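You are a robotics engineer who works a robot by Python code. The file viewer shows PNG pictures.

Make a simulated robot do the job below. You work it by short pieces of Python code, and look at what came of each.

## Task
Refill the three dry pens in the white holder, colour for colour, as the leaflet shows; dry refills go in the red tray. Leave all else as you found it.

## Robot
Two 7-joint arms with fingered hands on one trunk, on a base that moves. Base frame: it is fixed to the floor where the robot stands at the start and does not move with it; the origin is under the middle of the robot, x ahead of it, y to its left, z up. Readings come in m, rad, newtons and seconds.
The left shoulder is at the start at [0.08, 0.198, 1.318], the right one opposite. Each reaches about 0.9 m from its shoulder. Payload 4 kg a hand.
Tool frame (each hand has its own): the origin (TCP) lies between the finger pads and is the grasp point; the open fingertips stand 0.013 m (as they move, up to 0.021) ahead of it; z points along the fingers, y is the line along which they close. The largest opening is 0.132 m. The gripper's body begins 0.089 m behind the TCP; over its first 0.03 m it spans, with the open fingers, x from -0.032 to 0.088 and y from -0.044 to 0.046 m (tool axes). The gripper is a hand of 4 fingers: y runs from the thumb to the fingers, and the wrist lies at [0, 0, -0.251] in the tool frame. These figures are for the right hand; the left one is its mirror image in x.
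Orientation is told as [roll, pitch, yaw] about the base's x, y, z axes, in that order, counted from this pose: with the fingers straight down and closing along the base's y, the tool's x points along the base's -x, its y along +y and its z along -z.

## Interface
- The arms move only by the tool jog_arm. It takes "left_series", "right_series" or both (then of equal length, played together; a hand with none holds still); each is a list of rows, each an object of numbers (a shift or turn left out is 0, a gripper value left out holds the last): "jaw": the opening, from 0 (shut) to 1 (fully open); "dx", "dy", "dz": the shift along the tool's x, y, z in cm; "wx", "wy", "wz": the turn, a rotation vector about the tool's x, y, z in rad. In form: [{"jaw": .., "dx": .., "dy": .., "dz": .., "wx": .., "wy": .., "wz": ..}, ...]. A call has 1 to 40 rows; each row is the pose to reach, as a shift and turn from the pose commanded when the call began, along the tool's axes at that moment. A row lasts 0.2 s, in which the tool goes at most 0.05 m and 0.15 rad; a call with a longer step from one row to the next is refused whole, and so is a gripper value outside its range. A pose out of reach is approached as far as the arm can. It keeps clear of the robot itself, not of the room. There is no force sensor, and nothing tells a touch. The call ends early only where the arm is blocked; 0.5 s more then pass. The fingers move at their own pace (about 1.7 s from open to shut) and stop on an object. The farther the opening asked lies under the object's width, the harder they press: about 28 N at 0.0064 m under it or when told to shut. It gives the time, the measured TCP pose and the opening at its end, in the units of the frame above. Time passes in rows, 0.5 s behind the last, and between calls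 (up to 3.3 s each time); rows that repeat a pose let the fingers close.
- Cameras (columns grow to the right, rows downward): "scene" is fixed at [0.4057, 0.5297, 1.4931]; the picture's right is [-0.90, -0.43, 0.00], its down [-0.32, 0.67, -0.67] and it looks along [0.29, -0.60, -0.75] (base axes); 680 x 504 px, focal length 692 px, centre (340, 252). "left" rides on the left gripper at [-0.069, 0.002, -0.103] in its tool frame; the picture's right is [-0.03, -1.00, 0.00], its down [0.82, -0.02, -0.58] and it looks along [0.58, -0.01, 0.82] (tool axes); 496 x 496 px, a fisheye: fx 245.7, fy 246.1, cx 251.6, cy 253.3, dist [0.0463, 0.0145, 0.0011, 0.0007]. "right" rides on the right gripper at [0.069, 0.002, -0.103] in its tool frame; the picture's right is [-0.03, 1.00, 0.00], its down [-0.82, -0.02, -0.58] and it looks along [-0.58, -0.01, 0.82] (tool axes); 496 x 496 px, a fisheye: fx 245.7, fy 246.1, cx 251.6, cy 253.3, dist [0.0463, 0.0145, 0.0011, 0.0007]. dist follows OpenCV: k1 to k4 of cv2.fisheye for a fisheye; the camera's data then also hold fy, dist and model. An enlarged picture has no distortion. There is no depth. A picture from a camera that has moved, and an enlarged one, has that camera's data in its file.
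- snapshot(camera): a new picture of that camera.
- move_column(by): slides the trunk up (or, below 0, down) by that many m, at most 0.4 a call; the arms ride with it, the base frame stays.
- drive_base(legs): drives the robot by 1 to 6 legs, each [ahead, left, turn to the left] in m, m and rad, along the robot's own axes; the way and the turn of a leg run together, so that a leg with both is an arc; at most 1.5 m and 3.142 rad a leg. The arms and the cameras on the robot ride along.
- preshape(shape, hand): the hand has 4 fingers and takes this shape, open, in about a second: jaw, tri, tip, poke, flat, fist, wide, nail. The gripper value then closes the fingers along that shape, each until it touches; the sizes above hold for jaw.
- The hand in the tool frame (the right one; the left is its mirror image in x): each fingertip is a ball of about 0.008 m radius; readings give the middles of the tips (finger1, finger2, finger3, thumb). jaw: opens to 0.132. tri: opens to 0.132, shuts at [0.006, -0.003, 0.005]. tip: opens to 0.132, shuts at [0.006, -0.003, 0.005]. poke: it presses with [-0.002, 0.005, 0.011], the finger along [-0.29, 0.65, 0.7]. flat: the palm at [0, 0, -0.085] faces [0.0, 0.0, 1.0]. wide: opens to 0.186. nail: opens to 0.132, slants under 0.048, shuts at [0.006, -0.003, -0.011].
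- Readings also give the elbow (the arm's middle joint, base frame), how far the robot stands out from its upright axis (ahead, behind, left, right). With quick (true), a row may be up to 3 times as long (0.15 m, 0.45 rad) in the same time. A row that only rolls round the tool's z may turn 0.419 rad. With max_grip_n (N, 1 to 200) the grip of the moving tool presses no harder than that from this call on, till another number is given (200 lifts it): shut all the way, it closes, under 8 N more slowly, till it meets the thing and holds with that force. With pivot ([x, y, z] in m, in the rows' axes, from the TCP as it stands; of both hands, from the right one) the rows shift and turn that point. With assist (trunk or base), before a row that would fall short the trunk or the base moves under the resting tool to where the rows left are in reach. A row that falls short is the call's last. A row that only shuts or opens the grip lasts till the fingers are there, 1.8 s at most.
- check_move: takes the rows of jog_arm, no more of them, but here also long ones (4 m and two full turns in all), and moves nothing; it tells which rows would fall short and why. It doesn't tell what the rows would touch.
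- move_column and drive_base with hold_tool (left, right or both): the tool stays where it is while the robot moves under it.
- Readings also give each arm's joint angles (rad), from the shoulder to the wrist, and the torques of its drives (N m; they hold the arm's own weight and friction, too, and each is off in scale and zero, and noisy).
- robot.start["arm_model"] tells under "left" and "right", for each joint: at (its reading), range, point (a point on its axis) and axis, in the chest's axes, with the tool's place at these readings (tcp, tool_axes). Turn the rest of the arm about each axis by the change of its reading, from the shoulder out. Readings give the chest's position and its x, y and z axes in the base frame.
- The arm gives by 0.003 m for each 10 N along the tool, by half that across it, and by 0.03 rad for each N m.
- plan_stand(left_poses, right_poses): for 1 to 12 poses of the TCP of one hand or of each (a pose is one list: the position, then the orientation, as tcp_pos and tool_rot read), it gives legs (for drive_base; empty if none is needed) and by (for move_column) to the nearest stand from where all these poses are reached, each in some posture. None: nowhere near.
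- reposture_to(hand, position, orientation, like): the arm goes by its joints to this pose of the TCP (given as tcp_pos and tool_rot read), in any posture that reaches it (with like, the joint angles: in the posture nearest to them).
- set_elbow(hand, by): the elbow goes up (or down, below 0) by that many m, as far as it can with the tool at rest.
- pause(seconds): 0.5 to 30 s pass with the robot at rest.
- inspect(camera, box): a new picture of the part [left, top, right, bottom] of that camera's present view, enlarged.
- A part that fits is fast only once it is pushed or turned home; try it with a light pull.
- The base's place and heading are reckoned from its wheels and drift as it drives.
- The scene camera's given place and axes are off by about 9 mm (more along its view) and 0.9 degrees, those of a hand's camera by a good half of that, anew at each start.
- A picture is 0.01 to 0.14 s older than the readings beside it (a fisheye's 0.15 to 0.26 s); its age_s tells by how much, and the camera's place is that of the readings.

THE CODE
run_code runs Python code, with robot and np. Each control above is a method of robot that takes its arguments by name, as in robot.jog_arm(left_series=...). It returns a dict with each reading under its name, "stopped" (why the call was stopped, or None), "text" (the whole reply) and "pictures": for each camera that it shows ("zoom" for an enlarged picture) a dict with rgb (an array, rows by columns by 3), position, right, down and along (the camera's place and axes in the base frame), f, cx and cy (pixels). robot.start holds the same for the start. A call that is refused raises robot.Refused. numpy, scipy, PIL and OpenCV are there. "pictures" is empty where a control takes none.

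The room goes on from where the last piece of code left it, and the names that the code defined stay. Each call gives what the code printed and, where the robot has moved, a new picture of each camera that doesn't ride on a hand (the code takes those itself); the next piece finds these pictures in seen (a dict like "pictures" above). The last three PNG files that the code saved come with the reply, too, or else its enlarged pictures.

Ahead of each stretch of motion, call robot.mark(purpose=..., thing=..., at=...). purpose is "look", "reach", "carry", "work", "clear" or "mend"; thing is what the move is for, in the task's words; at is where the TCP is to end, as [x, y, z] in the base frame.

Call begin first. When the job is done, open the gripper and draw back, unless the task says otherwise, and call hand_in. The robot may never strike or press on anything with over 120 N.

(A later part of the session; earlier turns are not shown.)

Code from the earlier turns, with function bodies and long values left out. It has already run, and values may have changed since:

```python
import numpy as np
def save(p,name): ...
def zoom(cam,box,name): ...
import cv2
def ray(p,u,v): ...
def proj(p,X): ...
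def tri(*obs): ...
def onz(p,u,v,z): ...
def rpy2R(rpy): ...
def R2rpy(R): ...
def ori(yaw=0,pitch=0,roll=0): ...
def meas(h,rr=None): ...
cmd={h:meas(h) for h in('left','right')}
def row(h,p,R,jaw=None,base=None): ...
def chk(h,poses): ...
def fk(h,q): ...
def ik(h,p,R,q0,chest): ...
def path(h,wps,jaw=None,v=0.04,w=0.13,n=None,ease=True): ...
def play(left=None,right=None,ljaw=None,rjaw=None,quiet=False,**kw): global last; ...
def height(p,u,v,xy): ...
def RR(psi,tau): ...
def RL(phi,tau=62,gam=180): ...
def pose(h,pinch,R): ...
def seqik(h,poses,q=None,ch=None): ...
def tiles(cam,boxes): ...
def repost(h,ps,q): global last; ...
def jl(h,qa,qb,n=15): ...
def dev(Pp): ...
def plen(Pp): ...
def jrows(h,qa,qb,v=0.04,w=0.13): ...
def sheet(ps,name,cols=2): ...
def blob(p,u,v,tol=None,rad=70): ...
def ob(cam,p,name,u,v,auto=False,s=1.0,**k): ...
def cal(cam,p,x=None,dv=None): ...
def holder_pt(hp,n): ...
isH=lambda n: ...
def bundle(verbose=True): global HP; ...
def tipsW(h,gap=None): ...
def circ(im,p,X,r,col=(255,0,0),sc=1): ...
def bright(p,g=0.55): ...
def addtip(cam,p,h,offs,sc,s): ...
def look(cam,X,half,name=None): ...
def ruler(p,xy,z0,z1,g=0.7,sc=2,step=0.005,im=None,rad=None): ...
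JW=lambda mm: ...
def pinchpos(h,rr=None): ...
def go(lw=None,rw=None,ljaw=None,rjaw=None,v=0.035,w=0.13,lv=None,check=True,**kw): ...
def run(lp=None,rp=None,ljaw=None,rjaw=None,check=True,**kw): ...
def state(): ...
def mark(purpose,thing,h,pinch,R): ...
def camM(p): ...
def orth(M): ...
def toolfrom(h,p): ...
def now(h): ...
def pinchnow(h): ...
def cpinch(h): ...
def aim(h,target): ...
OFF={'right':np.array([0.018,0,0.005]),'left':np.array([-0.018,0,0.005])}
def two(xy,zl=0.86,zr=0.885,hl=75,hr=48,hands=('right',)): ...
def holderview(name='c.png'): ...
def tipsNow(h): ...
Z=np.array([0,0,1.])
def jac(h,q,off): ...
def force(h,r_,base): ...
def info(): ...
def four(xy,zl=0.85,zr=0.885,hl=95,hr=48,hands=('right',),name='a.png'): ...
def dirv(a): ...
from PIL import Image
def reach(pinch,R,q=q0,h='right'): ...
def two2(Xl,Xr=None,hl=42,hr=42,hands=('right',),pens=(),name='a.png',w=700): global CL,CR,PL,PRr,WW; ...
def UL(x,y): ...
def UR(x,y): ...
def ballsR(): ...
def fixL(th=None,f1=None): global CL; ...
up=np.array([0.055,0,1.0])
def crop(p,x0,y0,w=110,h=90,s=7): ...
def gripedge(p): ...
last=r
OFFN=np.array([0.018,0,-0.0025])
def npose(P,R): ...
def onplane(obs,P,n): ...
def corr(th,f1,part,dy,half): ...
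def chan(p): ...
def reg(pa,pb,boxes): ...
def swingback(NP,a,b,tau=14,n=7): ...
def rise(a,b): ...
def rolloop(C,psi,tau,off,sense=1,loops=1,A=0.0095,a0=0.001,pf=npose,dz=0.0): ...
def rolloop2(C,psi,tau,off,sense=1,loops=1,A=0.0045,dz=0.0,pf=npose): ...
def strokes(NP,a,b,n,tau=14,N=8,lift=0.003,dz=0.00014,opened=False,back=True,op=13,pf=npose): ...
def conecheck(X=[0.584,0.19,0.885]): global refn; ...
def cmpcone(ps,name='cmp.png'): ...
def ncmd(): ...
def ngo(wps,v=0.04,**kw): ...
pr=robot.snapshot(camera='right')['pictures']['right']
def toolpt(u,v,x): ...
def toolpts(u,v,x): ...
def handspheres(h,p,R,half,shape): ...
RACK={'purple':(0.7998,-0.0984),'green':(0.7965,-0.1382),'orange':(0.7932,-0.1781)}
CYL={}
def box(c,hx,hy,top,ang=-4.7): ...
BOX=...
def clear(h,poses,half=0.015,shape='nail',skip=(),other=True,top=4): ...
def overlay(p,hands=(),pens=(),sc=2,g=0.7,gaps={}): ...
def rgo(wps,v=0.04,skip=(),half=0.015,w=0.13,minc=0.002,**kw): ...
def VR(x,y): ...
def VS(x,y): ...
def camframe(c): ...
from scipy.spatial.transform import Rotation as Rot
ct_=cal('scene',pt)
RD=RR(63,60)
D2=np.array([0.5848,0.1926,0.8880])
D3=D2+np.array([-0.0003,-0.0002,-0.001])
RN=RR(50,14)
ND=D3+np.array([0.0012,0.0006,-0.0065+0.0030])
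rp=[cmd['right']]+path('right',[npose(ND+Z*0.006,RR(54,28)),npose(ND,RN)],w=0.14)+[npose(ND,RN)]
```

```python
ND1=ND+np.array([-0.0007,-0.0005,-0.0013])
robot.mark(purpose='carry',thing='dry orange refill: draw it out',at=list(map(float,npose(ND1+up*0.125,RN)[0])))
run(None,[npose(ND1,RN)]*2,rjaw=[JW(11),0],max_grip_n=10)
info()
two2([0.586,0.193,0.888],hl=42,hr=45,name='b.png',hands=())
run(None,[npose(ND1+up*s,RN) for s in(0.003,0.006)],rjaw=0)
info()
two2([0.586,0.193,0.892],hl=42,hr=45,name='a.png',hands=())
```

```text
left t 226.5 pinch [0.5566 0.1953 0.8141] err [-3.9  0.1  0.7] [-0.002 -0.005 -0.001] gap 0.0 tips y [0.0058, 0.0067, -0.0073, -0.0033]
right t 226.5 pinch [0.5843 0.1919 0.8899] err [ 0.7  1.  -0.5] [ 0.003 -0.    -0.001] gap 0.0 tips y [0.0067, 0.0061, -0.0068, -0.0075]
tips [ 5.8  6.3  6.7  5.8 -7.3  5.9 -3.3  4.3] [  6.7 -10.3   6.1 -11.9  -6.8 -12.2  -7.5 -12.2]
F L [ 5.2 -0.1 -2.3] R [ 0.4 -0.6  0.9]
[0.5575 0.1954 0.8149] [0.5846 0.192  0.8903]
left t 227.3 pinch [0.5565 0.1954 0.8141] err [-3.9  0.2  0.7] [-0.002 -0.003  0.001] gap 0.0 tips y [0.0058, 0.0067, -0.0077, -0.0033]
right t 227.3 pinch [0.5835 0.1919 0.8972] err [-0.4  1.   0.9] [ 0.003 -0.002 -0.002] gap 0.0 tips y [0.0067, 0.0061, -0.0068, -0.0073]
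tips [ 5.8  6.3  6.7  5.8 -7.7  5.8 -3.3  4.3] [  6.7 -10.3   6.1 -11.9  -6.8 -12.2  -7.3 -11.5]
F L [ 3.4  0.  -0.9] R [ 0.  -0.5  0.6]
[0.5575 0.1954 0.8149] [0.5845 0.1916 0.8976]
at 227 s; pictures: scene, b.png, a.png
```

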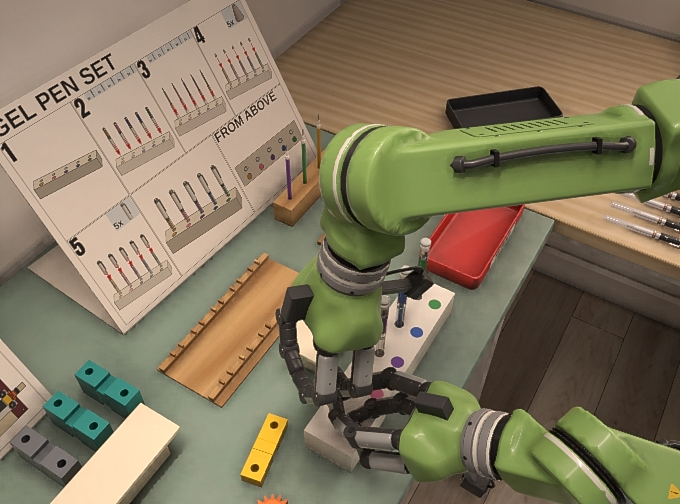

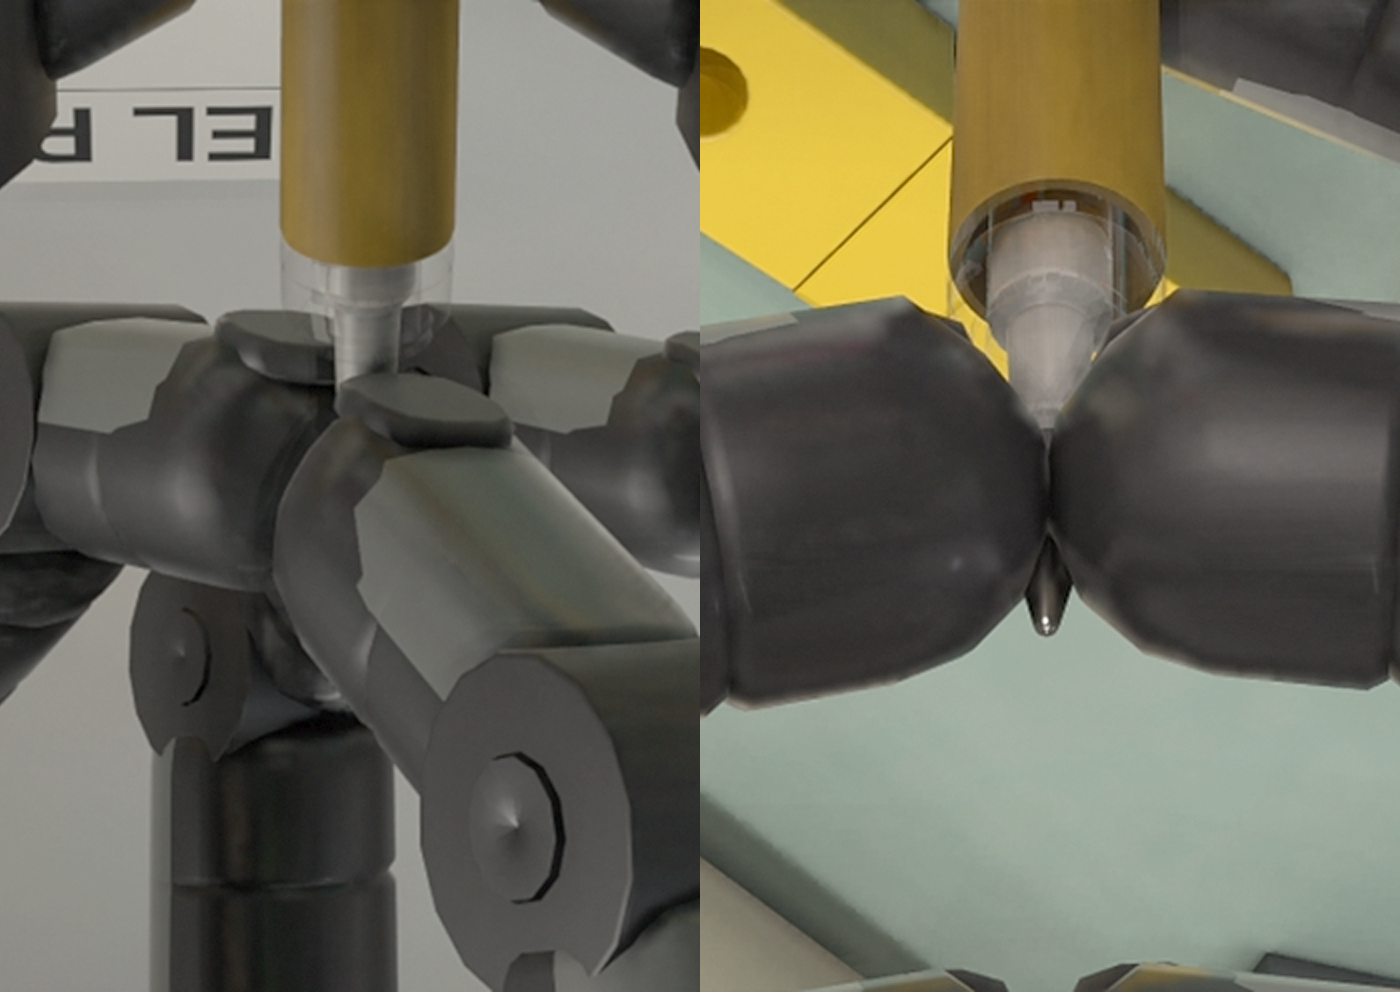

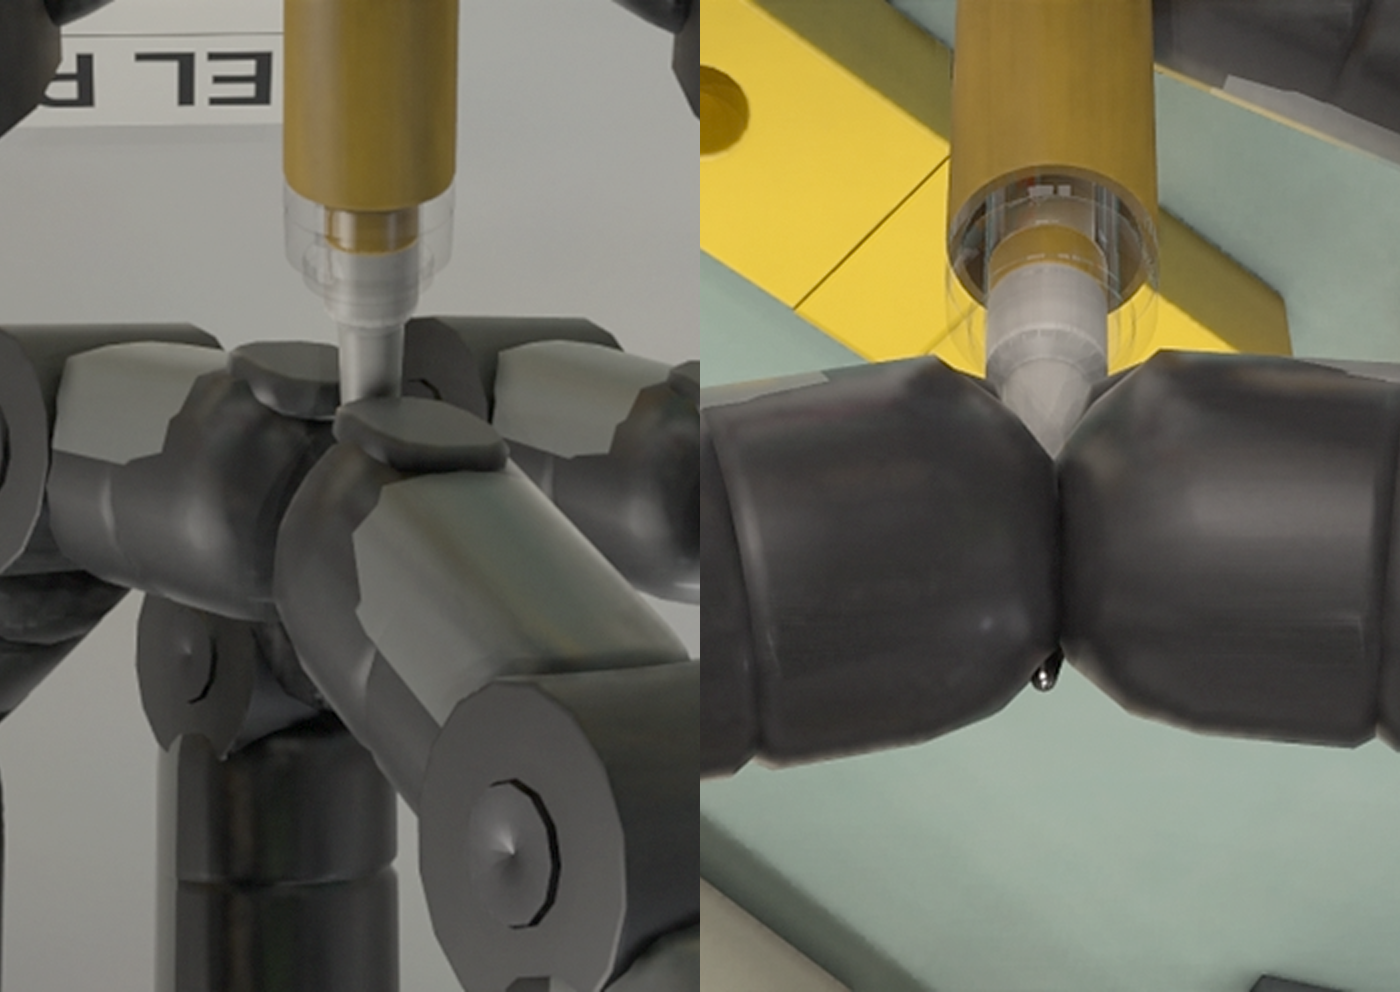

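```python
run(None,[npose(ND1+up*s+[0.0004,0,0],RN) for s in(0.006,0.012,0.026,0.045)],rjaw=0,max_grip_n=200)
info()
two2([0.587,0.193,0.905],[0.587,0.193,0.915],hl=60,hr=60,name='a.png',hands=())
```

```text
left t 228.6 pinch [0.5566 0.1954 0.8141] err [-3.9  0.2  0.7] [-0.002 -0.005  0.001] gap 0.0 tips y [0.0058, 0.0067, -0.0064, -0.0033]
right t 228.6 pinch [0.5879 0.1914 0.9356] err [1.4 0.5 0.3] [ 0.005 -0.    -0.004] gap 0.0 tips y [0.0067, 0.0051, -0.0058, -0.0065]
tips [ 5.8  6.3  6.7  5.8 -6.4  6.6 -3.3  4.3] [  6.7 -10.3   5.1 -12.8  -5.8 -12.4  -6.5 -11.3]
F L [ 2.9  0.  -0.6] R [ 0.4 -1.   1.4]
[0.5575 0.1954 0.8149] [0.5881 0.1925 0.936 ]
at 229 s; pictures: scene, a.png
```

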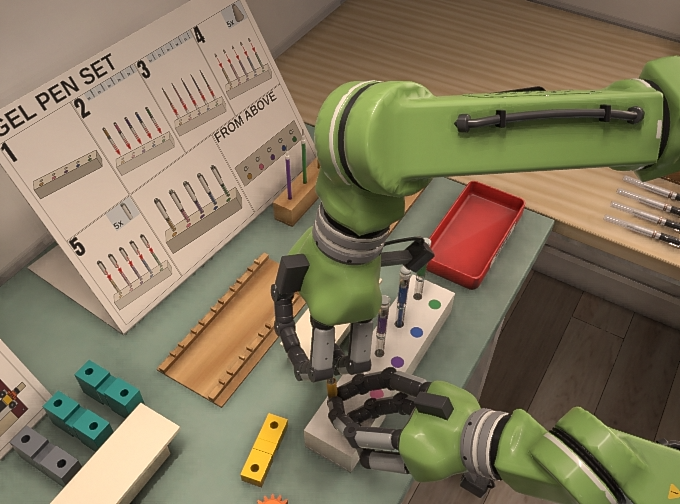

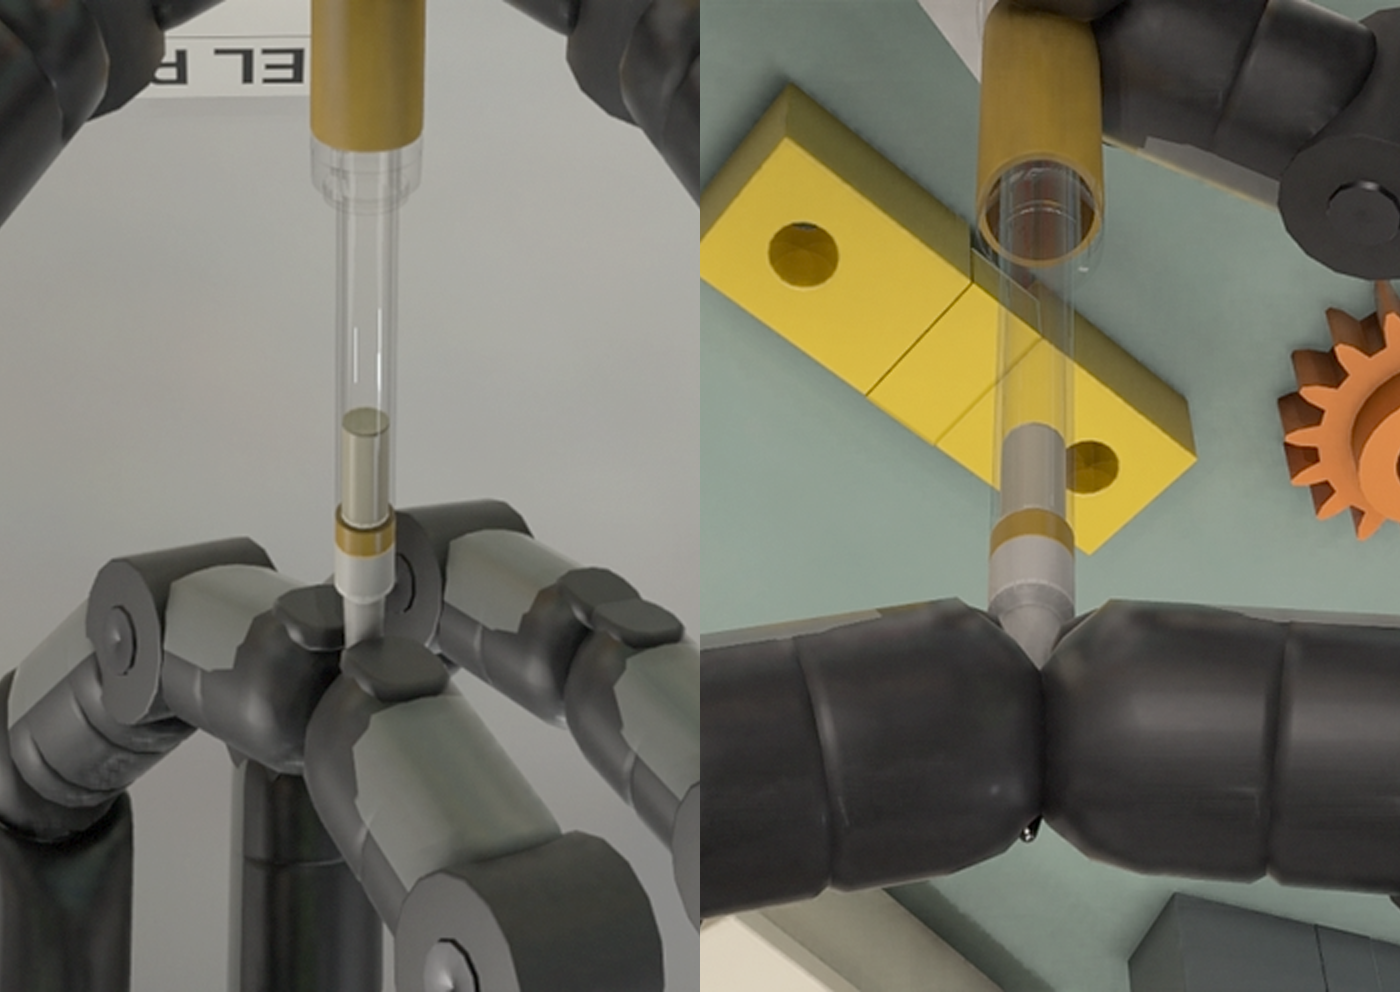

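```python
crr=cal('right',pr)
for z in(0.785,0.79):
    print(z,[np.round(onz(ct_,u/2,v/2,z)[:2],4) for u,v in[(668,108),(1112,277),(745,893),(352,722)]])
print('bottom corner',onz(ct_,712/2,978/2,0.760),'right cam corner',[np.round(onz(crr,612/2,86/2,z),4) for z in(0.785,0.79)])
print('floor',[np.round(onz(ct_,u/2,v/2,0.763)[:2],4) for u,v in[(675,222),(1045,362)]])
q0=np.array(last['right_joint angles'])
for psi in(60,75,87):
    for tau in(-15,0,35,50):
        out=[]
        for P in([0.545,-0.222,0.80],[0.545,-0.18,0.87],[0.545,-0.12,0.80]):
            q,e=reach(P,RR(psi,tau),q0);out.append((round(e,3),np.round(q,1)))
        print(psi,tau,[o[0] for o in out],out[0][1])
```

```text
0.785 [array([ 0.5823, -0.2674]), array([ 0.4909, -0.2592]), array([ 0.504 , -0.0818]), array([ 0.5784, -0.0886])]
0.79 [array([ 0.5811, -0.2617]), array([ 0.4903, -0.2536]), array([ 0.5033, -0.0774]), array([ 0.5772, -0.0841])]
bottom corner [ 0.5063 -0.0826  0.76  ] right cam corner [array([ 0.5936, -0.0882,  0.785 ]), array([ 0.594 , -0.0891,  0.79  ])]
floor [array([ 0.5753, -0.2609]), array([ 0.4984, -0.255 ])]
60 -15 [np.float64(0.0), np.float64(0.0), np.float64(0.0)] [-0.1  0.3  0.7  0.5  0.4 -2.  -1.9]
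60 0 [np.float64(0.0), np.float64(0.0), np.float64(0.0)] [ 0.   0.1  0.8  0.7  0.6 -2.  -2. ]
60 35 [np.float64(0.0), np.float64(0.0), np.float64(0.0)] [ 0.3 -0.1  0.7  1.   1.2 -1.8 -2.4]
60 50 [np.float64(0.0), np.float64(0.0), np.float64(0.0)] [ 0.4 -0.   0.6  1.   1.4 -1.8 -2.6]
75 -15 [np.float64(0.0), np.float64(0.0), np.float64(0.0)] [-0.1  0.2  0.8  0.6  0.4 -2.  -2.1]
75 0 [np.float64(0.0), np.float64(0.0), np.float64(0.0)] [ 0.   0.1  0.8  0.8  0.7 -2.  -2.2]
75 35 [np.float64(0.0), np.float64(0.0), np.float64(0.0)] [ 0.3  0.1  0.6  0.8  1.3 -2.  -2.6]
75 50 [np.float64(0.0), np.float64(0.0), np.float64(0.0)] [ 0.4  0.2  0.5  0.7  1.5 -2.  -2.7]
87 -15 [np.float64(0.0), np.float64(0.0), np.float64(0.0)] [-0.1  0.1  0.8  0.7  0.4 -2.  -2.3]
87 0 [np.float64(0.0), np.float64(0.0), np.float64(0.0)] [ 0.   0.1  0.7  0.8  0.7 -2.  -2.4]
87 35 [np.float64(0.0), np.float64(0.0), np.float64(0.0)] [ 0.3  0.2  0.6  0.7  1.3 -2.1 -2.7]
87 50 [np.float64(0.0), np.float64(0.0), np.float64(0.0)] [ 0.4  0.4  0.5  0.6  1.5 -2.1 -2.8]
at 229 s; pictures: none, as the robot has not moved
```

```python
import time
p=robot.snapshot(camera='scene')['pictures']['scene'];Image.fromarray(p['rgb']).save('s.png')
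p=look('scene',[0.62,0.02,0.83],130,'s2.png')
two2([0.586,0.193,0.90],[0.588,0.193,0.91],hl=90,hr=70,hands=(),name='a.png')
info()
```

```text
tips [ 5.8  6.3  6.7  5.8 -6.4  6.6 -3.3  4.3] [  6.7 -10.3   5.1 -12.8  -5.8 -12.4  -6.5 -11.3]
F L [ 2.9  0.  -0.6] R [ 0.4 -1.   1.4]
[0.5575 0.1954 0.8149] [0.5881 0.1925 0.936 ]
at 229 s; pictures: s.png, s2.png, a.png
```

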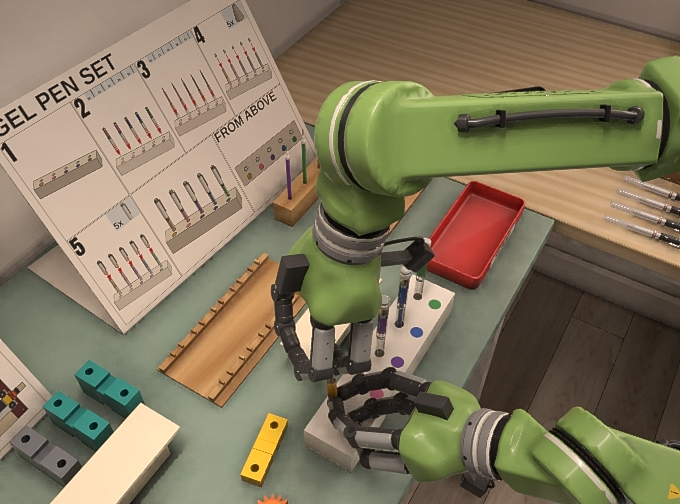

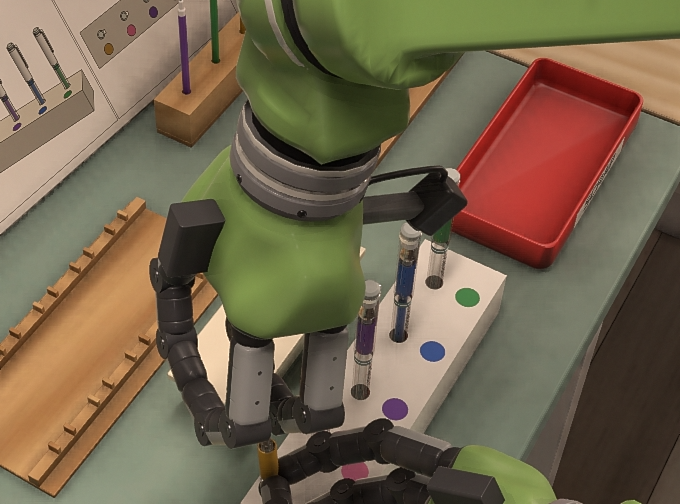

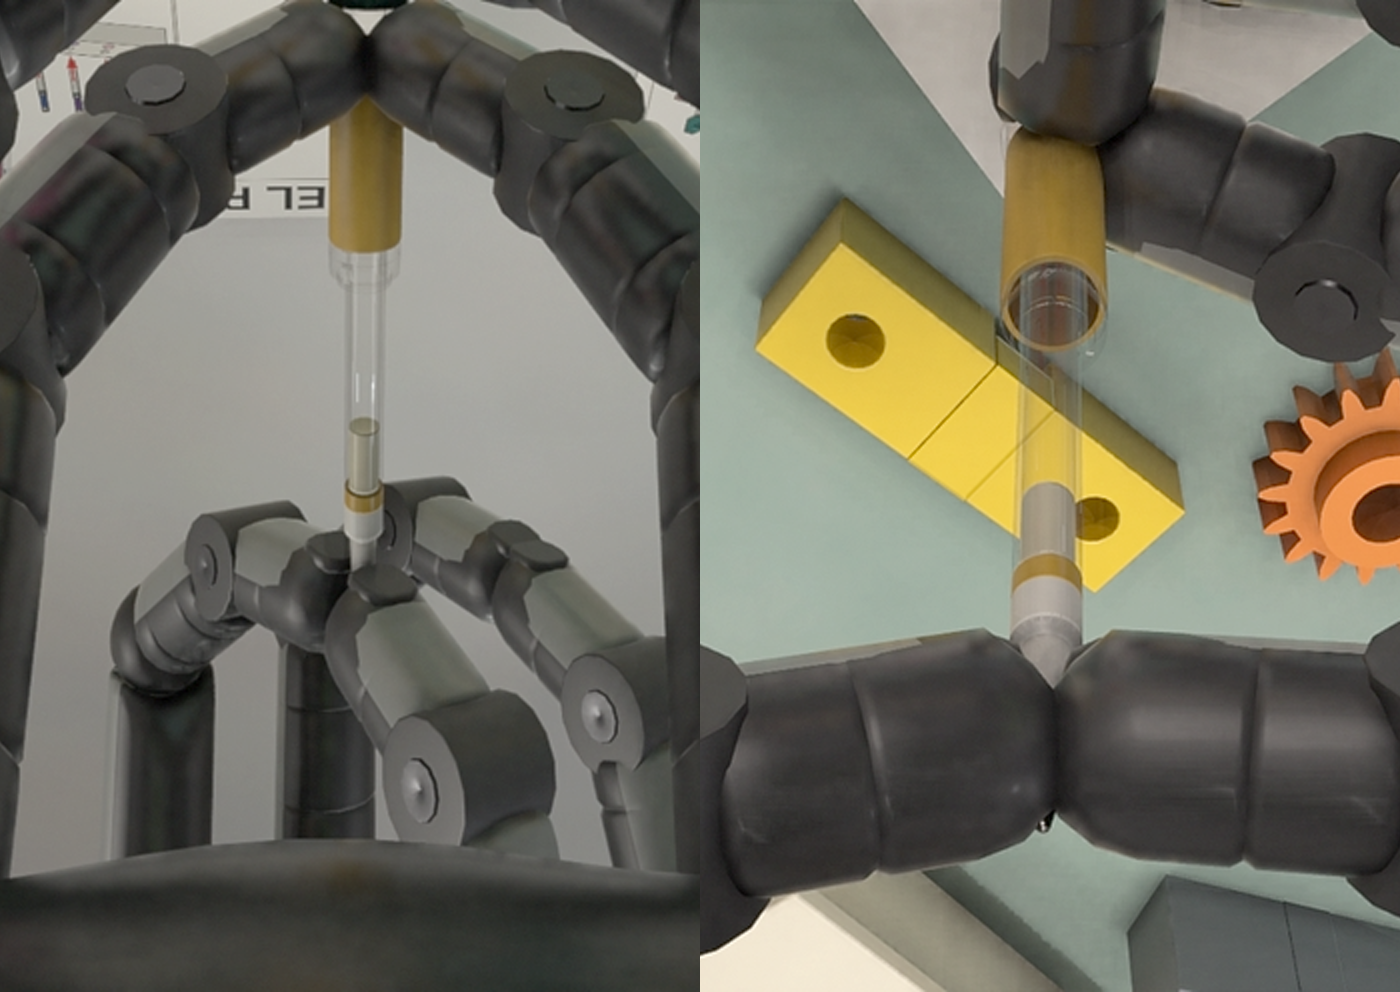

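```python
P=ND1+up*0.125+np.array([0.0004,0,0])
R1=RR(85,50)
d_tool=RN.T@(-up/np.linalg.norm(up));print('refill dir in tool',d_tool,'after turn',R1@d_tool)
robot.mark(purpose='carry',thing='dry orange refill to the red tray',at=list(map(float,pose('right',[0.54,-0.222,0.80],R1)[0])))
ngo([(P,RN),(P+Z*0.02,RN)],v=0.025,rjaw=0)
two2([0.586,0.193,0.90],[0.588,0.193,0.95],hl=90,hr=120,hands=(),name='a.png')
info()
p=look('scene',[0.60,0.1,0.9],130,'s2.png')
```

```text
refill dir in tool [0.2758 0.0421 0.9603] after turn [ 0.0068  0.5599 -0.8285]
left t 229.9 pinch [0.5566 0.1954 0.8141] err [-3.9  0.2  0.7] [-0.002 -0.005  0.001] gap 0.0 tips y [0.0058, 0.0067, -0.0074, -0.0033]
right t 229.9 pinch [0.593  0.1904 1.0359] err [ 2.1 -0.5  0.6] [ 0.003 -0.002 -0.002] gap 0.0 tips y [0.0067, 0.0044, -0.0059, -0.0056]
tips [ 5.8  6.3  6.7  5.8 -7.4  6.5 -3.3  4.3] [  6.7 -10.3   4.4 -11.6  -5.9 -11.8  -5.6 -11. ]
F L [ 4.3 -0.3 -2.8] R [-1.  -0.6  0.4]
[0.5575 0.1954 0.8149] [0.5921 0.1906 1.0372]
at 230 s; pictures: scene, a.png, s2.png
```

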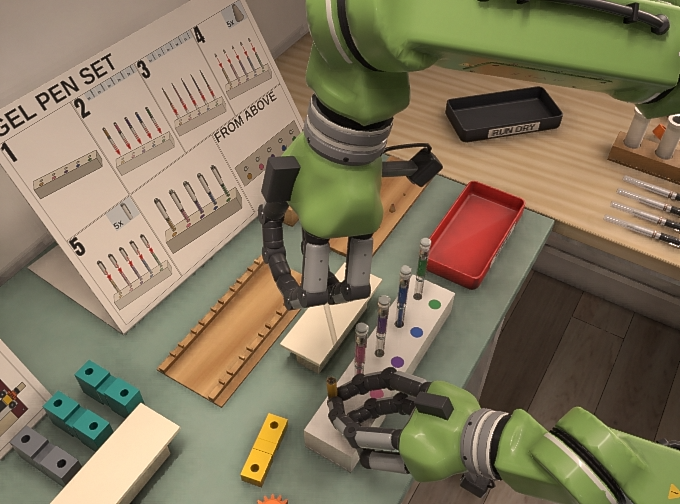

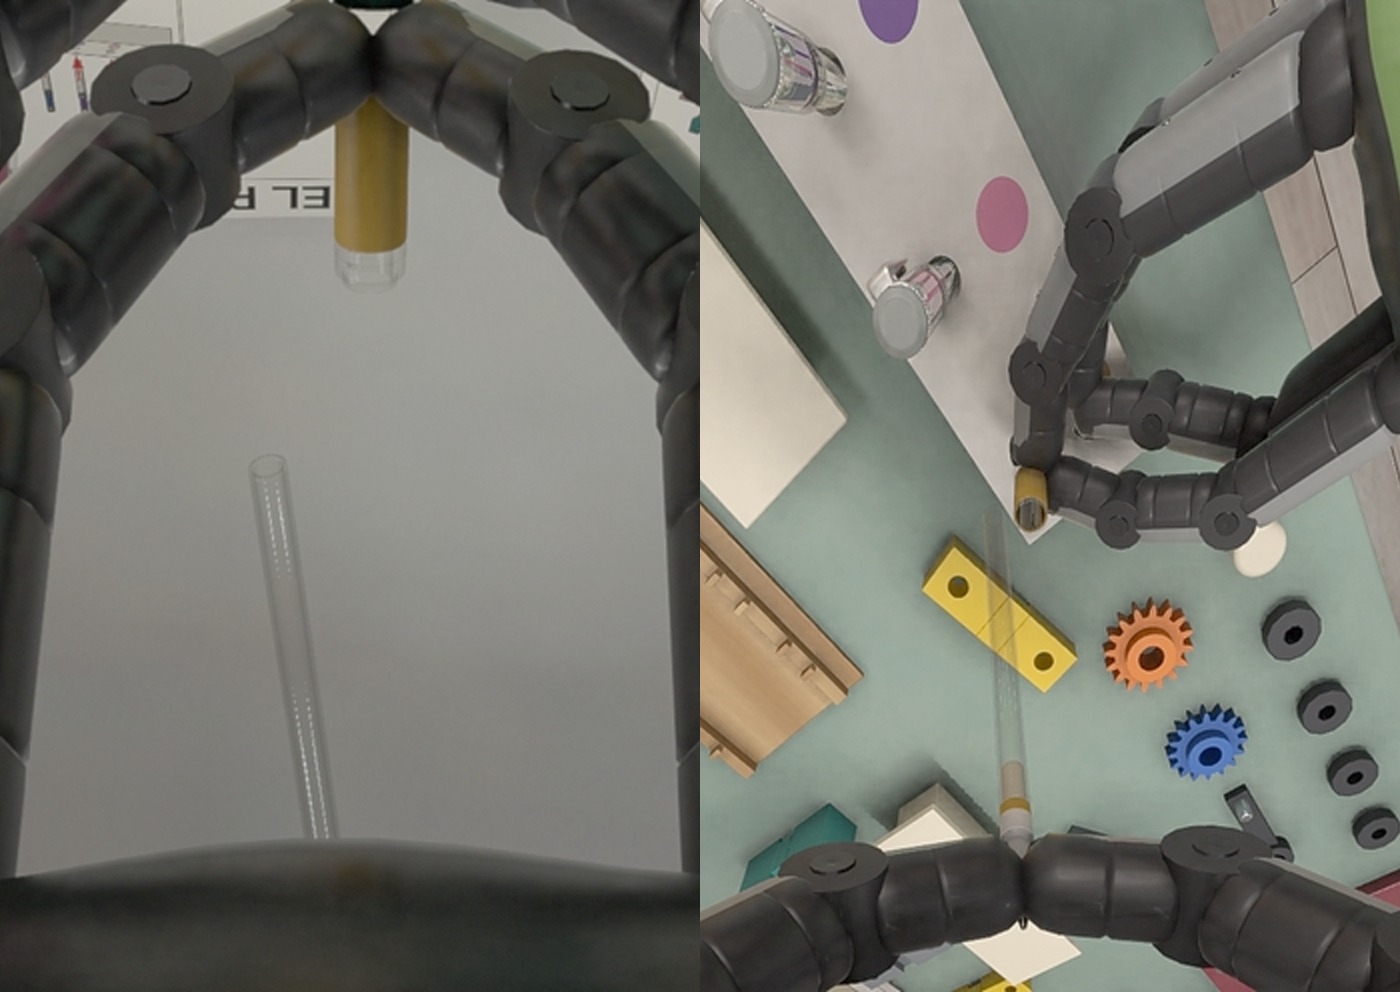

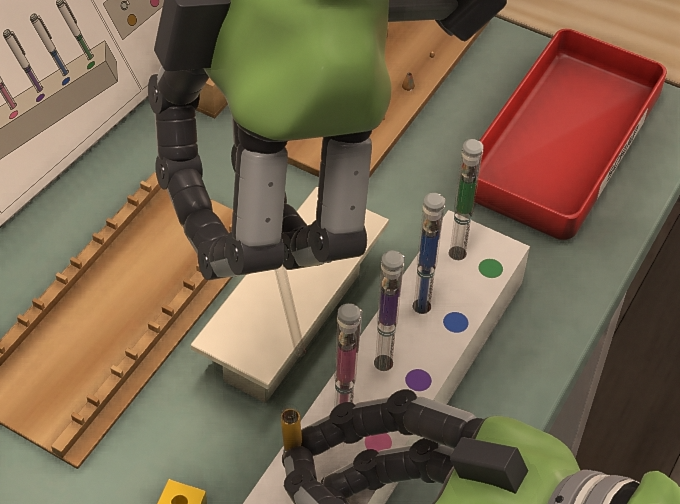

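```python
E,res=tri(UL(268,465),UR(992,519));print(E,res)
t,R=now('right');Et=R.T@(E-t);print('end in tool',Et,'from nail',Et-OFFN,np.linalg.norm(Et-OFFN))
for psi in (75,80,85):
    R1=RR(psi,50);print(psi,R1@(Et-OFF['right']))
print(last['right_joint angles'])
p=robot.snapshot(camera='scene')['pictures']['scene'];cs=cal('scene',p)
for uv in [(555,222),(680,262),(440,178),(500,20)]:
    print(uv,onz(cs,*uv,0.76))
```

```text
[0.587  0.1795 0.9099] [0.0004, 0.0004]
end in tool [ 0.0608 -0.0034  0.1094] from nail [ 0.0428 -0.0034  0.1119] 0.11990713447946245
75 [ 0.0201  0.0616 -0.1102]
80 [ 0.0146  0.0631 -0.1102]
85 [ 0.0091  0.0642 -0.1102]
[-0.63, 0.871, 0.681, 0.283, 0.689, -1.939, -1.171]
(555, 222) [ 0.4441 -0.261   0.76  ]
(680, 262) [ 0.2667 -0.261   0.76  ]
(440, 178) [ 0.6315 -0.2769  0.76  ]
(500, 20) [ 0.6954 -0.7898  0.76  ]
at 230 s; pictures: none, as the robot has not moved
```

```python
def smooth(wps,h='right',v=0.04,w=0.12,it=2):
    """rounded path through (pinch,R) waypoints"""
    pts=[(cpinch(h),cmd[h][1])]+[(np.array(p,float),R) for p,R in wps]
    mix=lambda a,b,t:(a[0]+(b[0]-a[0])*t,a[1]@Rot.from_rotvec(Rot.from_matrix(a[1].T@b[1]).as_rotvec()*t).as_matrix())
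    for _ in range(it):
        q=[pts[0]]
        for i,(a,b) in enumerate(zip(pts,pts[1:])):
            if i>0:q.append(mix(a,b,0.25))
            if i<len(pts)-2:q.append(mix(a,b,0.75))
        pts=q+[pts[-1]]
    seg=[max(np.linalg.norm(pose(h,*b)[0]-pose(h,*a)[0])/v,np.linalg.norm(Rot.from_matrix(a[1].T@b[1]).as_rotvec())/w,1e-6) for a,b in zip(pts,pts[1:])]
    S=np.r_[0,np.cumsum(seg)];n=int(np.ceil(S[-1]))+1;out=[]
    for i in range(1,n+1):
        u=i/n;s=S[-1]*(u if n<4 else np.interp(i,[0,1,n-1,n],[0,0.5/(n-1),1-0.5/(n-1),1]))
        j=min(np.searchsorted(S,s,side='right')-1,len(seg)-1)
        out.append(pose(h,*mix(pts[j],pts[j+1],(s-S[j])/seg[j])))
    return out
def loadclear(rp,A,B,r=0.003,skip=()):
    """segment A-B in tool frame against the obstacles"""
    out={}
    for i,(p,R) in enumerate(rp):
        P=np.array([p+R@(A+(B-A)*u) for u in np.linspace(0,1,25)])
        for k,(c,rc,z0,z1) in CYL.items():
            if k in skip: continue
            dr=np.hypot(P[:,0]-c[0],P[:,1]-c[1])-rc;dz=np.maximum(P[:,2]-z1,z0-P[:,2])
            d=(np.where((dr>0)&(dz>0),np.hypot(dr,dz),np.maximum(dr,dz))-r).min()
            if k not in out or d<out[k][0]: out[k]=(d,i)
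        for k,(c,hx,hy,top_,a) in BOX.items():
            if k in skip:continue
            q=(P[:,:2]-c)@np.array([[np.cos(a),-np.sin(a)],[np.sin(a),np.cos(a)]])
            e=np.c_[np.abs(q)-[hx,hy],P[:,2]-top_]
            d=(np.linalg.norm(e.clip(0),axis=1)+np.minimum(e.max(1),0)-r).min()
            if k not in out or d<out[k][0]: out[k]=(d,i)
    return [(k,round(v[0]*1000),v[1]) for k,v in sorted(out.items(),key=lambda kv:kv[1][0])[:4]]
RT=RR(84,50)
rp=smooth([([0.55,0.02,1.05],RR(65,30)),([0.535,-0.16,1.01],RT),([0.536,-0.172,0.89],RT)])
print(len(rp),clear('right',rp,0.007,skip=('orange',)),loadclear(rp,OFFN,Et,skip=('orange','orange clip')))
print([np.round(p+R@Et,3) for p,R in rp])
run(None,rp,rjaw=0)
p=look('scene',[0.54,-0.17,0.80],90,'s2.png')
pr=robot.snapshot(camera='right')['pictures']['right'];Image.fromarray(cv2.resize(bright(pr,0.7),None,fx=2,fy=2)).save('r.png')
```

```text
13 other hand 116(workF0,row 0); table 121(workFnail,row 12); green clip 125(idleTnail,row 12); pink 126(workTnail,row 0) [('green', 8, 6), ('pink', 8, 1), ('pink clip', 10, 1), ('green clip', 10, 6)]
[array([0.583, 0.164, 0.909]), array([0.579, 0.133, 0.912]), array([0.574, 0.102, 0.916]), array([0.57 , 0.072, 0.917]), array([0.565, 0.042, 0.918]), array([0.561, 0.013, 0.916]), array([ 0.558, -0.016,  0.912]), array([ 0.554, -0.044,  0.907]), array([ 0.55 , -0.071,  0.896]), array([ 0.547, -0.092,  0.872]), array([ 0.546, -0.102,  0.837]), array([ 0.546, -0.106,  0.799]), array([ 0.546, -0.108,  0.78 ])]
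left t 233.6 pinch [0.5564 0.1948 0.8141] err [-4.  -0.4  0.7] [ 0.001 -0.004  0.002] gap 0.0 tips y [0.0058, 0.0067, -0.0074, -0.0033]
right t 233.6 pinch [ 0.5356 -0.1729  0.8902] err [-0.4 -0.9  0.2] [-0.001  0.005  0.001] gap 0.0 tips y [0.0054, 0.0045, -0.0059, -0.007]
at 234 s; pictures: scene, s2.png, r.png
```

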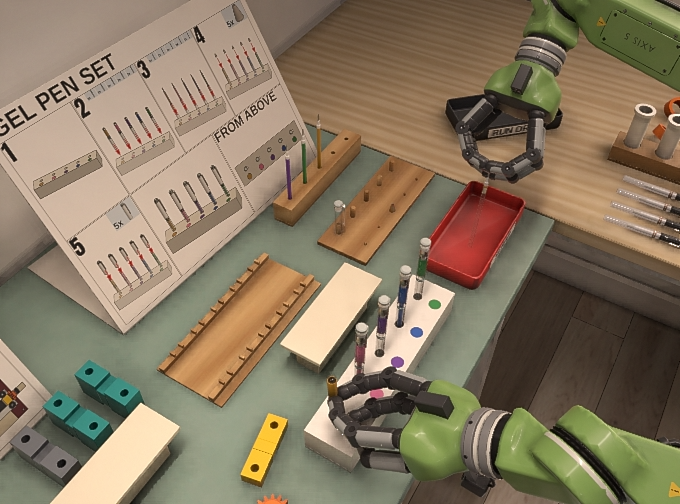

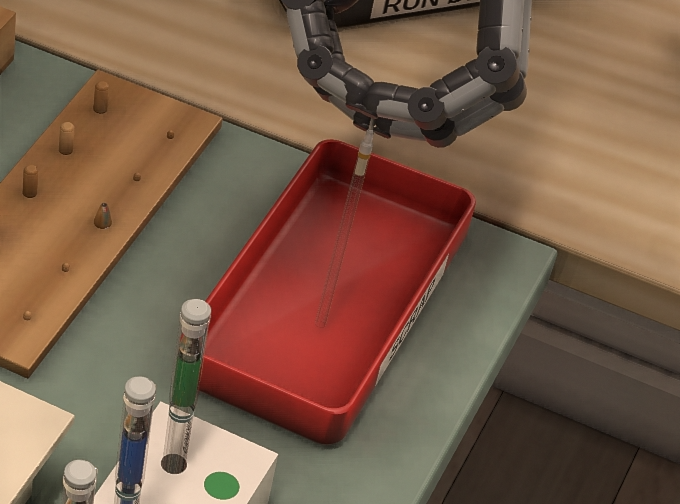

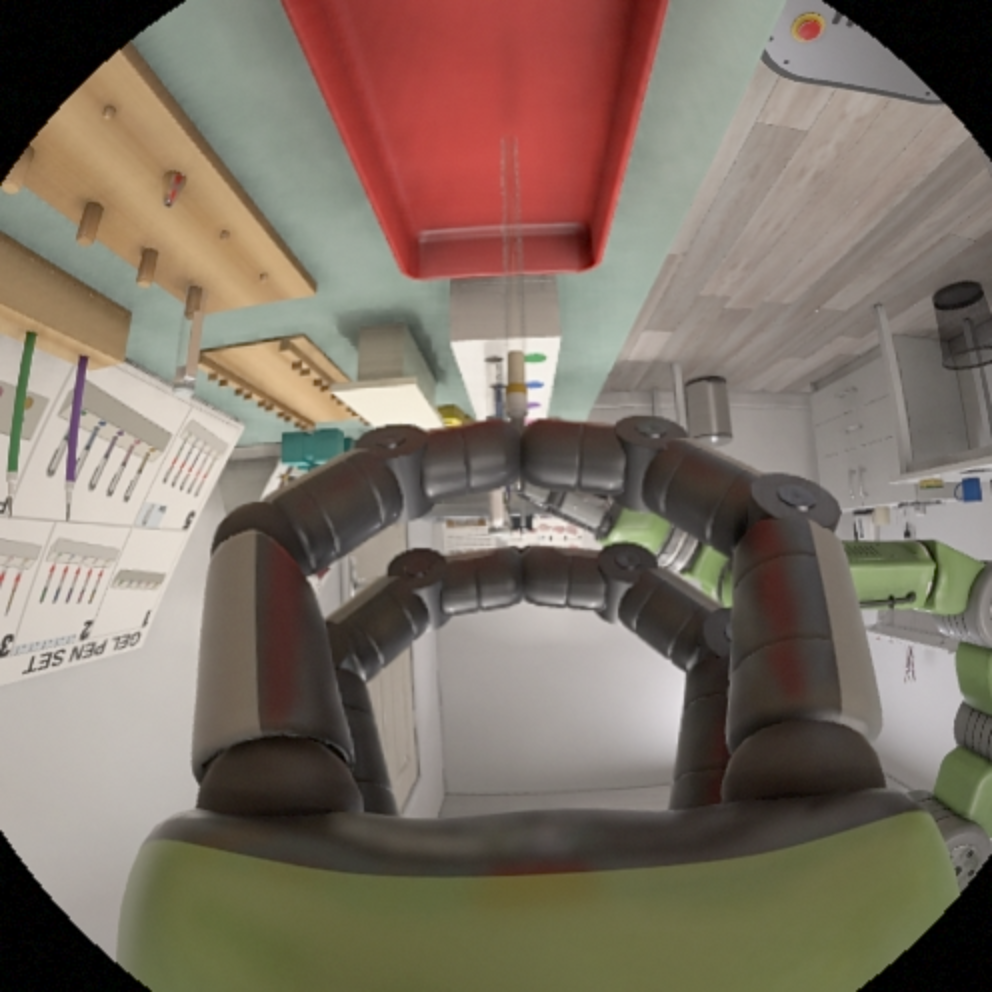

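```python
pr=robot.snapshot(camera='right')['pictures']['right'];cr=cal('right',pr)
E,res=tri((cal('scene',p),320,326),(cr,255,69));print(E,res)
t,R=now('right');N=t+R@OFFN;print(N,E-N,np.linalg.norm(E-N))
for uv in [(418,235),(590,228),(400,275),(600,268)]:
    print(uv,onz(cr,uv[0]/2,uv[1]/2,0.763),onz(cr,uv[0]/2,uv[1]/2,0.787))
cs=cal('scene',p)
for uv in [(322,178),(452,228),(325,141),(472,192)]:
    print(uv,onz(cs,*uv,0.763),onz(cs,*uv,0.787))
ps=robot.snapshot(camera='scene')['pictures']['scene'];c2=cal('scene',ps)
for uv in [(460,141),(560,128),(447,100),(545,88)]: print(uv,onz(c2,*uv,0.76))
```

```text
[ 0.5378 -0.146   0.7704] [0.0003, 0.0003]
[ 0.5369 -0.1647  0.8849] [ 0.0009  0.0187 -0.1144] 0.11597060811513071
(418, 235) [ 0.5882 -0.0845  0.763 ] [ 0.5783 -0.1166  0.787 ]
(590, 228) [ 0.5068 -0.0762  0.763 ] [ 0.5103 -0.1096  0.787 ]
(400, 275) [ 0.6081 -0.051   0.763 ] [ 0.595  -0.0886  0.787 ]
(600, 268) [ 0.5    -0.0382  0.763 ] [ 0.5046 -0.0779  0.787 ]
(322, 178) [ 0.575  -0.2587  0.763 ] [ 0.5695 -0.2324  0.787 ]
(452, 228) [ 0.5    -0.2524  0.763 ] [ 0.497  -0.2263  0.787 ]
(325, 141) [ 0.5835 -0.2883  0.763 ] [ 0.5777 -0.2611  0.787 ]
(472, 192) [ 0.4984 -0.2845  0.763 ] [ 0.4954 -0.2574  0.787 ]
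(460, 141) [ 0.6348 -0.3789  0.76  ]
(560, 128) [ 0.4945 -0.4883  0.76  ]
(447, 100) [ 0.6948 -0.4785  0.76  ]
(545, 88) [ 0.5486 -0.593   0.76  ]
at 234 s; pictures: none, as the robot has not moved
```

```python
def laydown(E0,L,th0,psi=84,R=RT,th1=78):
    d=dirv(psi)
    return [npose(np.array(E0)+L*(-np.sin(t)*d+np.cos(t)*Z),R) for t in np.radians(np.r_[th0,np.linspace(th0+8,th1-5,5),th1])]
arc=laydown([0.551,-0.102,0.7645],0.116,9)
t0=cmd['right'][0]
rp=[((t0+arc[0][0])/2+Z*0.003,RT),(arc[0][0]+Z*0.004,RT)]+arc
print([np.round(p+R@OFF['right'],4) for p,R in rp])
run(None,rp,rjaw=0)
p=look('scene',[0.54,-0.17,0.80],90,'s2.png')
pr=robot.snapshot(camera='right')['pictures']['right'];Image.fromarray(cv2.resize(bright(pr,0.7),None,fx=2,fy=2)).save('r.png')
info()
```

```text
[array([ 0.5422, -0.1493,  0.8903]), array([ 0.5484, -0.1265,  0.8885]), array([ 0.5484, -0.1265,  0.8845]), array([ 0.5468, -0.1422,  0.8809]), array([ 0.5441, -0.1679,  0.8694]), array([ 0.5417, -0.1901,  0.852 ]), array([ 0.5399, -0.2074,  0.8297]), array([ 0.5387, -0.2188,  0.8039]), array([ 0.5385, -0.2213,  0.7941])]
left t 235.9 pinch [0.5565 0.1946 0.8141] err [-4.  -0.6  0.7] [ 0.001 -0.006  0.002] gap 0.0 tips y [0.0058, 0.0067, -0.0074, -0.0033]
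right t 235.9 pinch [ 0.5377 -0.2225  0.7932] err [-0.8 -1.2 -0.8] [ 0.002 -0.001  0.002] gap 0.0 tips y [0.0048, 0.0049, -0.0059, -0.0028]
tips [ 5.8  6.3  6.7  5.8 -7.4  6.5 -3.3  4.3] [  4.8 -11.9   4.9 -11.8  -5.9 -11.8  -2.8 -11.5]
F L [ 5.7 -1.9 -2.1] R [-1.5  4.9 -1. ]
[0.5564 0.1951 0.8137] [ 0.5385 -0.2226  0.7943]
at 236 s; pictures: scene, s2.png, r.png
```

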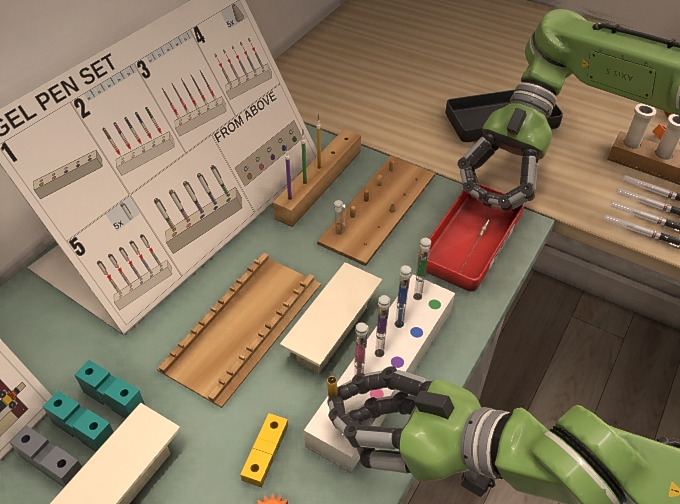

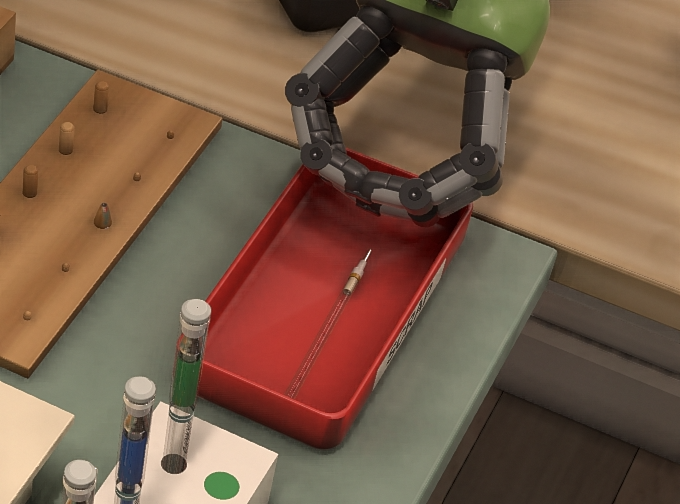

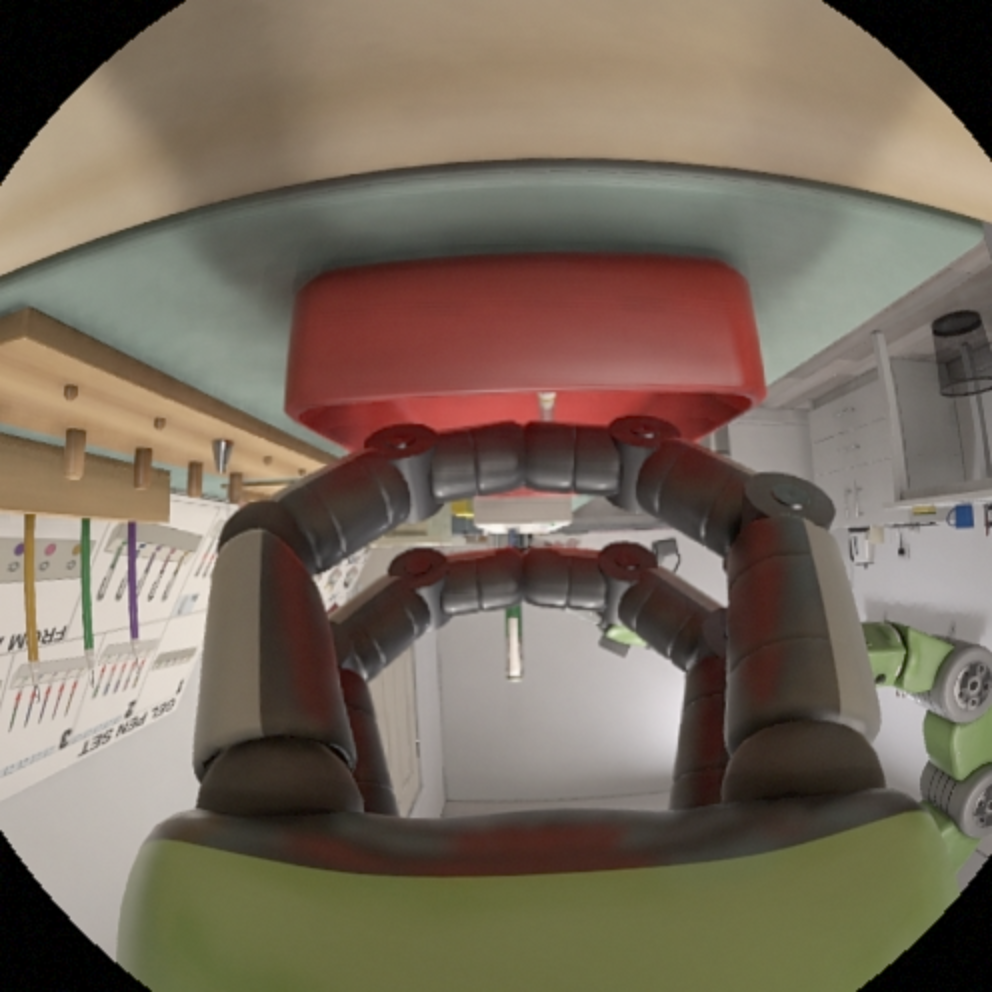

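```python
print(RACK)
q=np.array(last['right_joint angles'])
for psi in (20,30,40,50,60):
    for tau in (35,40,45,50):
        R=RR(psi,tau);P=np.r_[RACK['orange'],0.873]
        qq,e=reach(P,R,q)
        print(psi,tau,np.round(e,4),clear('right',[pose('right',P,R)],0.016,skip=('new orange',),top=3))
p=look('scene',[0.795,-0.14,0.85],45,'s2.png')
```

```text
{'purple': (0.7998, -0.0984), 'green': (0.7965, -0.1382), 'orange': (0.7932, -0.1781)}
20 35 0.0001 new green -3(idleF0,row 0); new purple 21(idleF1,row 0); rack 66(workFnail,row 0)
20 40 0.0 new green -3(idleF0,row 0); new purple 23(idleF1,row 0); rack 66(workFnail,row 0)
20 45 0.0 new green -3(idleF0,row 0); new purple 24(idleF1,row 0); rack 66(workFnail,row 0)
20 50 0.0 new green -1(idleF0,row 0); new purple 26(idleF1,row 0); rack 67(workFnail,row 0)
30 35 0.0201 new green -7(idleF0,row 0); new purple 21(idleF1,row 0); rack 66(workFnail,row 0)
30 40 0.0 new green -5(idleF0,row 0); new purple 23(idleF0,row 0); rack 66(workFnail,row 0)
30 45 0.0 new green -3(idleF0,row 0); new purple 25(idleF0,row 0); rack 66(workFnail,row 0)
30 50 0.0 new green -1(idleF0,row 0); new purple 27(idleF0,row 0); rack 67(workFnail,row 0)
40 35 0.0814 new green -8(idleF0,row 0); new purple 23(idleF0,row 0); rack 66(workFnail,row 0)
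40 40 0.0474 new green -6(idleF0,row 0); new purple 25(idleF0,row 0); rack 66(workFnail,row 0)
40 45 0.0214 new green -3(idleF0,row 0); new purple 27(idleF0,row 0); rack 66(workFnail,row 0)
40 50 0.0045 new green -1(idleF0,row 0); new purple 30(idleF0,row 0); rack 67(workFnail,row 0)
50 35 0.1495 new green -8(idleF0,row 0); new purple 27(idleF0,row 0); rack 66(workFnail,row 0)
50 40 0.1284 new green -5(idleF0,row 0); new purple 29(idleF0,row 0); rack 66(workFnail,row 0)
50 45 0.1144 new green -2(idleF0,row 0); new purple 32(idleF0,row 0); rack 66(workFnail,row 0)
50 50 0.108 new green 1(idleF0,row 0); new purple 35(idleF0,row 0); rack 67(workFnail,row 0)
60 35 0.2213 new green -5(idleF0,row 0); new purple 32(idleF0,row 0); rack 66(workFnail,row 0)
60 40 0.212 new green -3(idleF0,row 0); new purple 35(idleF0,row 0); rack 66(workFnail,row 0)
60 45 0.2088 new green -0(idleFnail,row 0); new purple 37(idleF0,row 0); rack 66(workFnail,row 0)
60 50 0.2117 new green 2(idleFnail,row 0); new purple 40(idleF0,row 0); rack 67(workFnail,row 0)
at 236 s; pictures: s2.png
```

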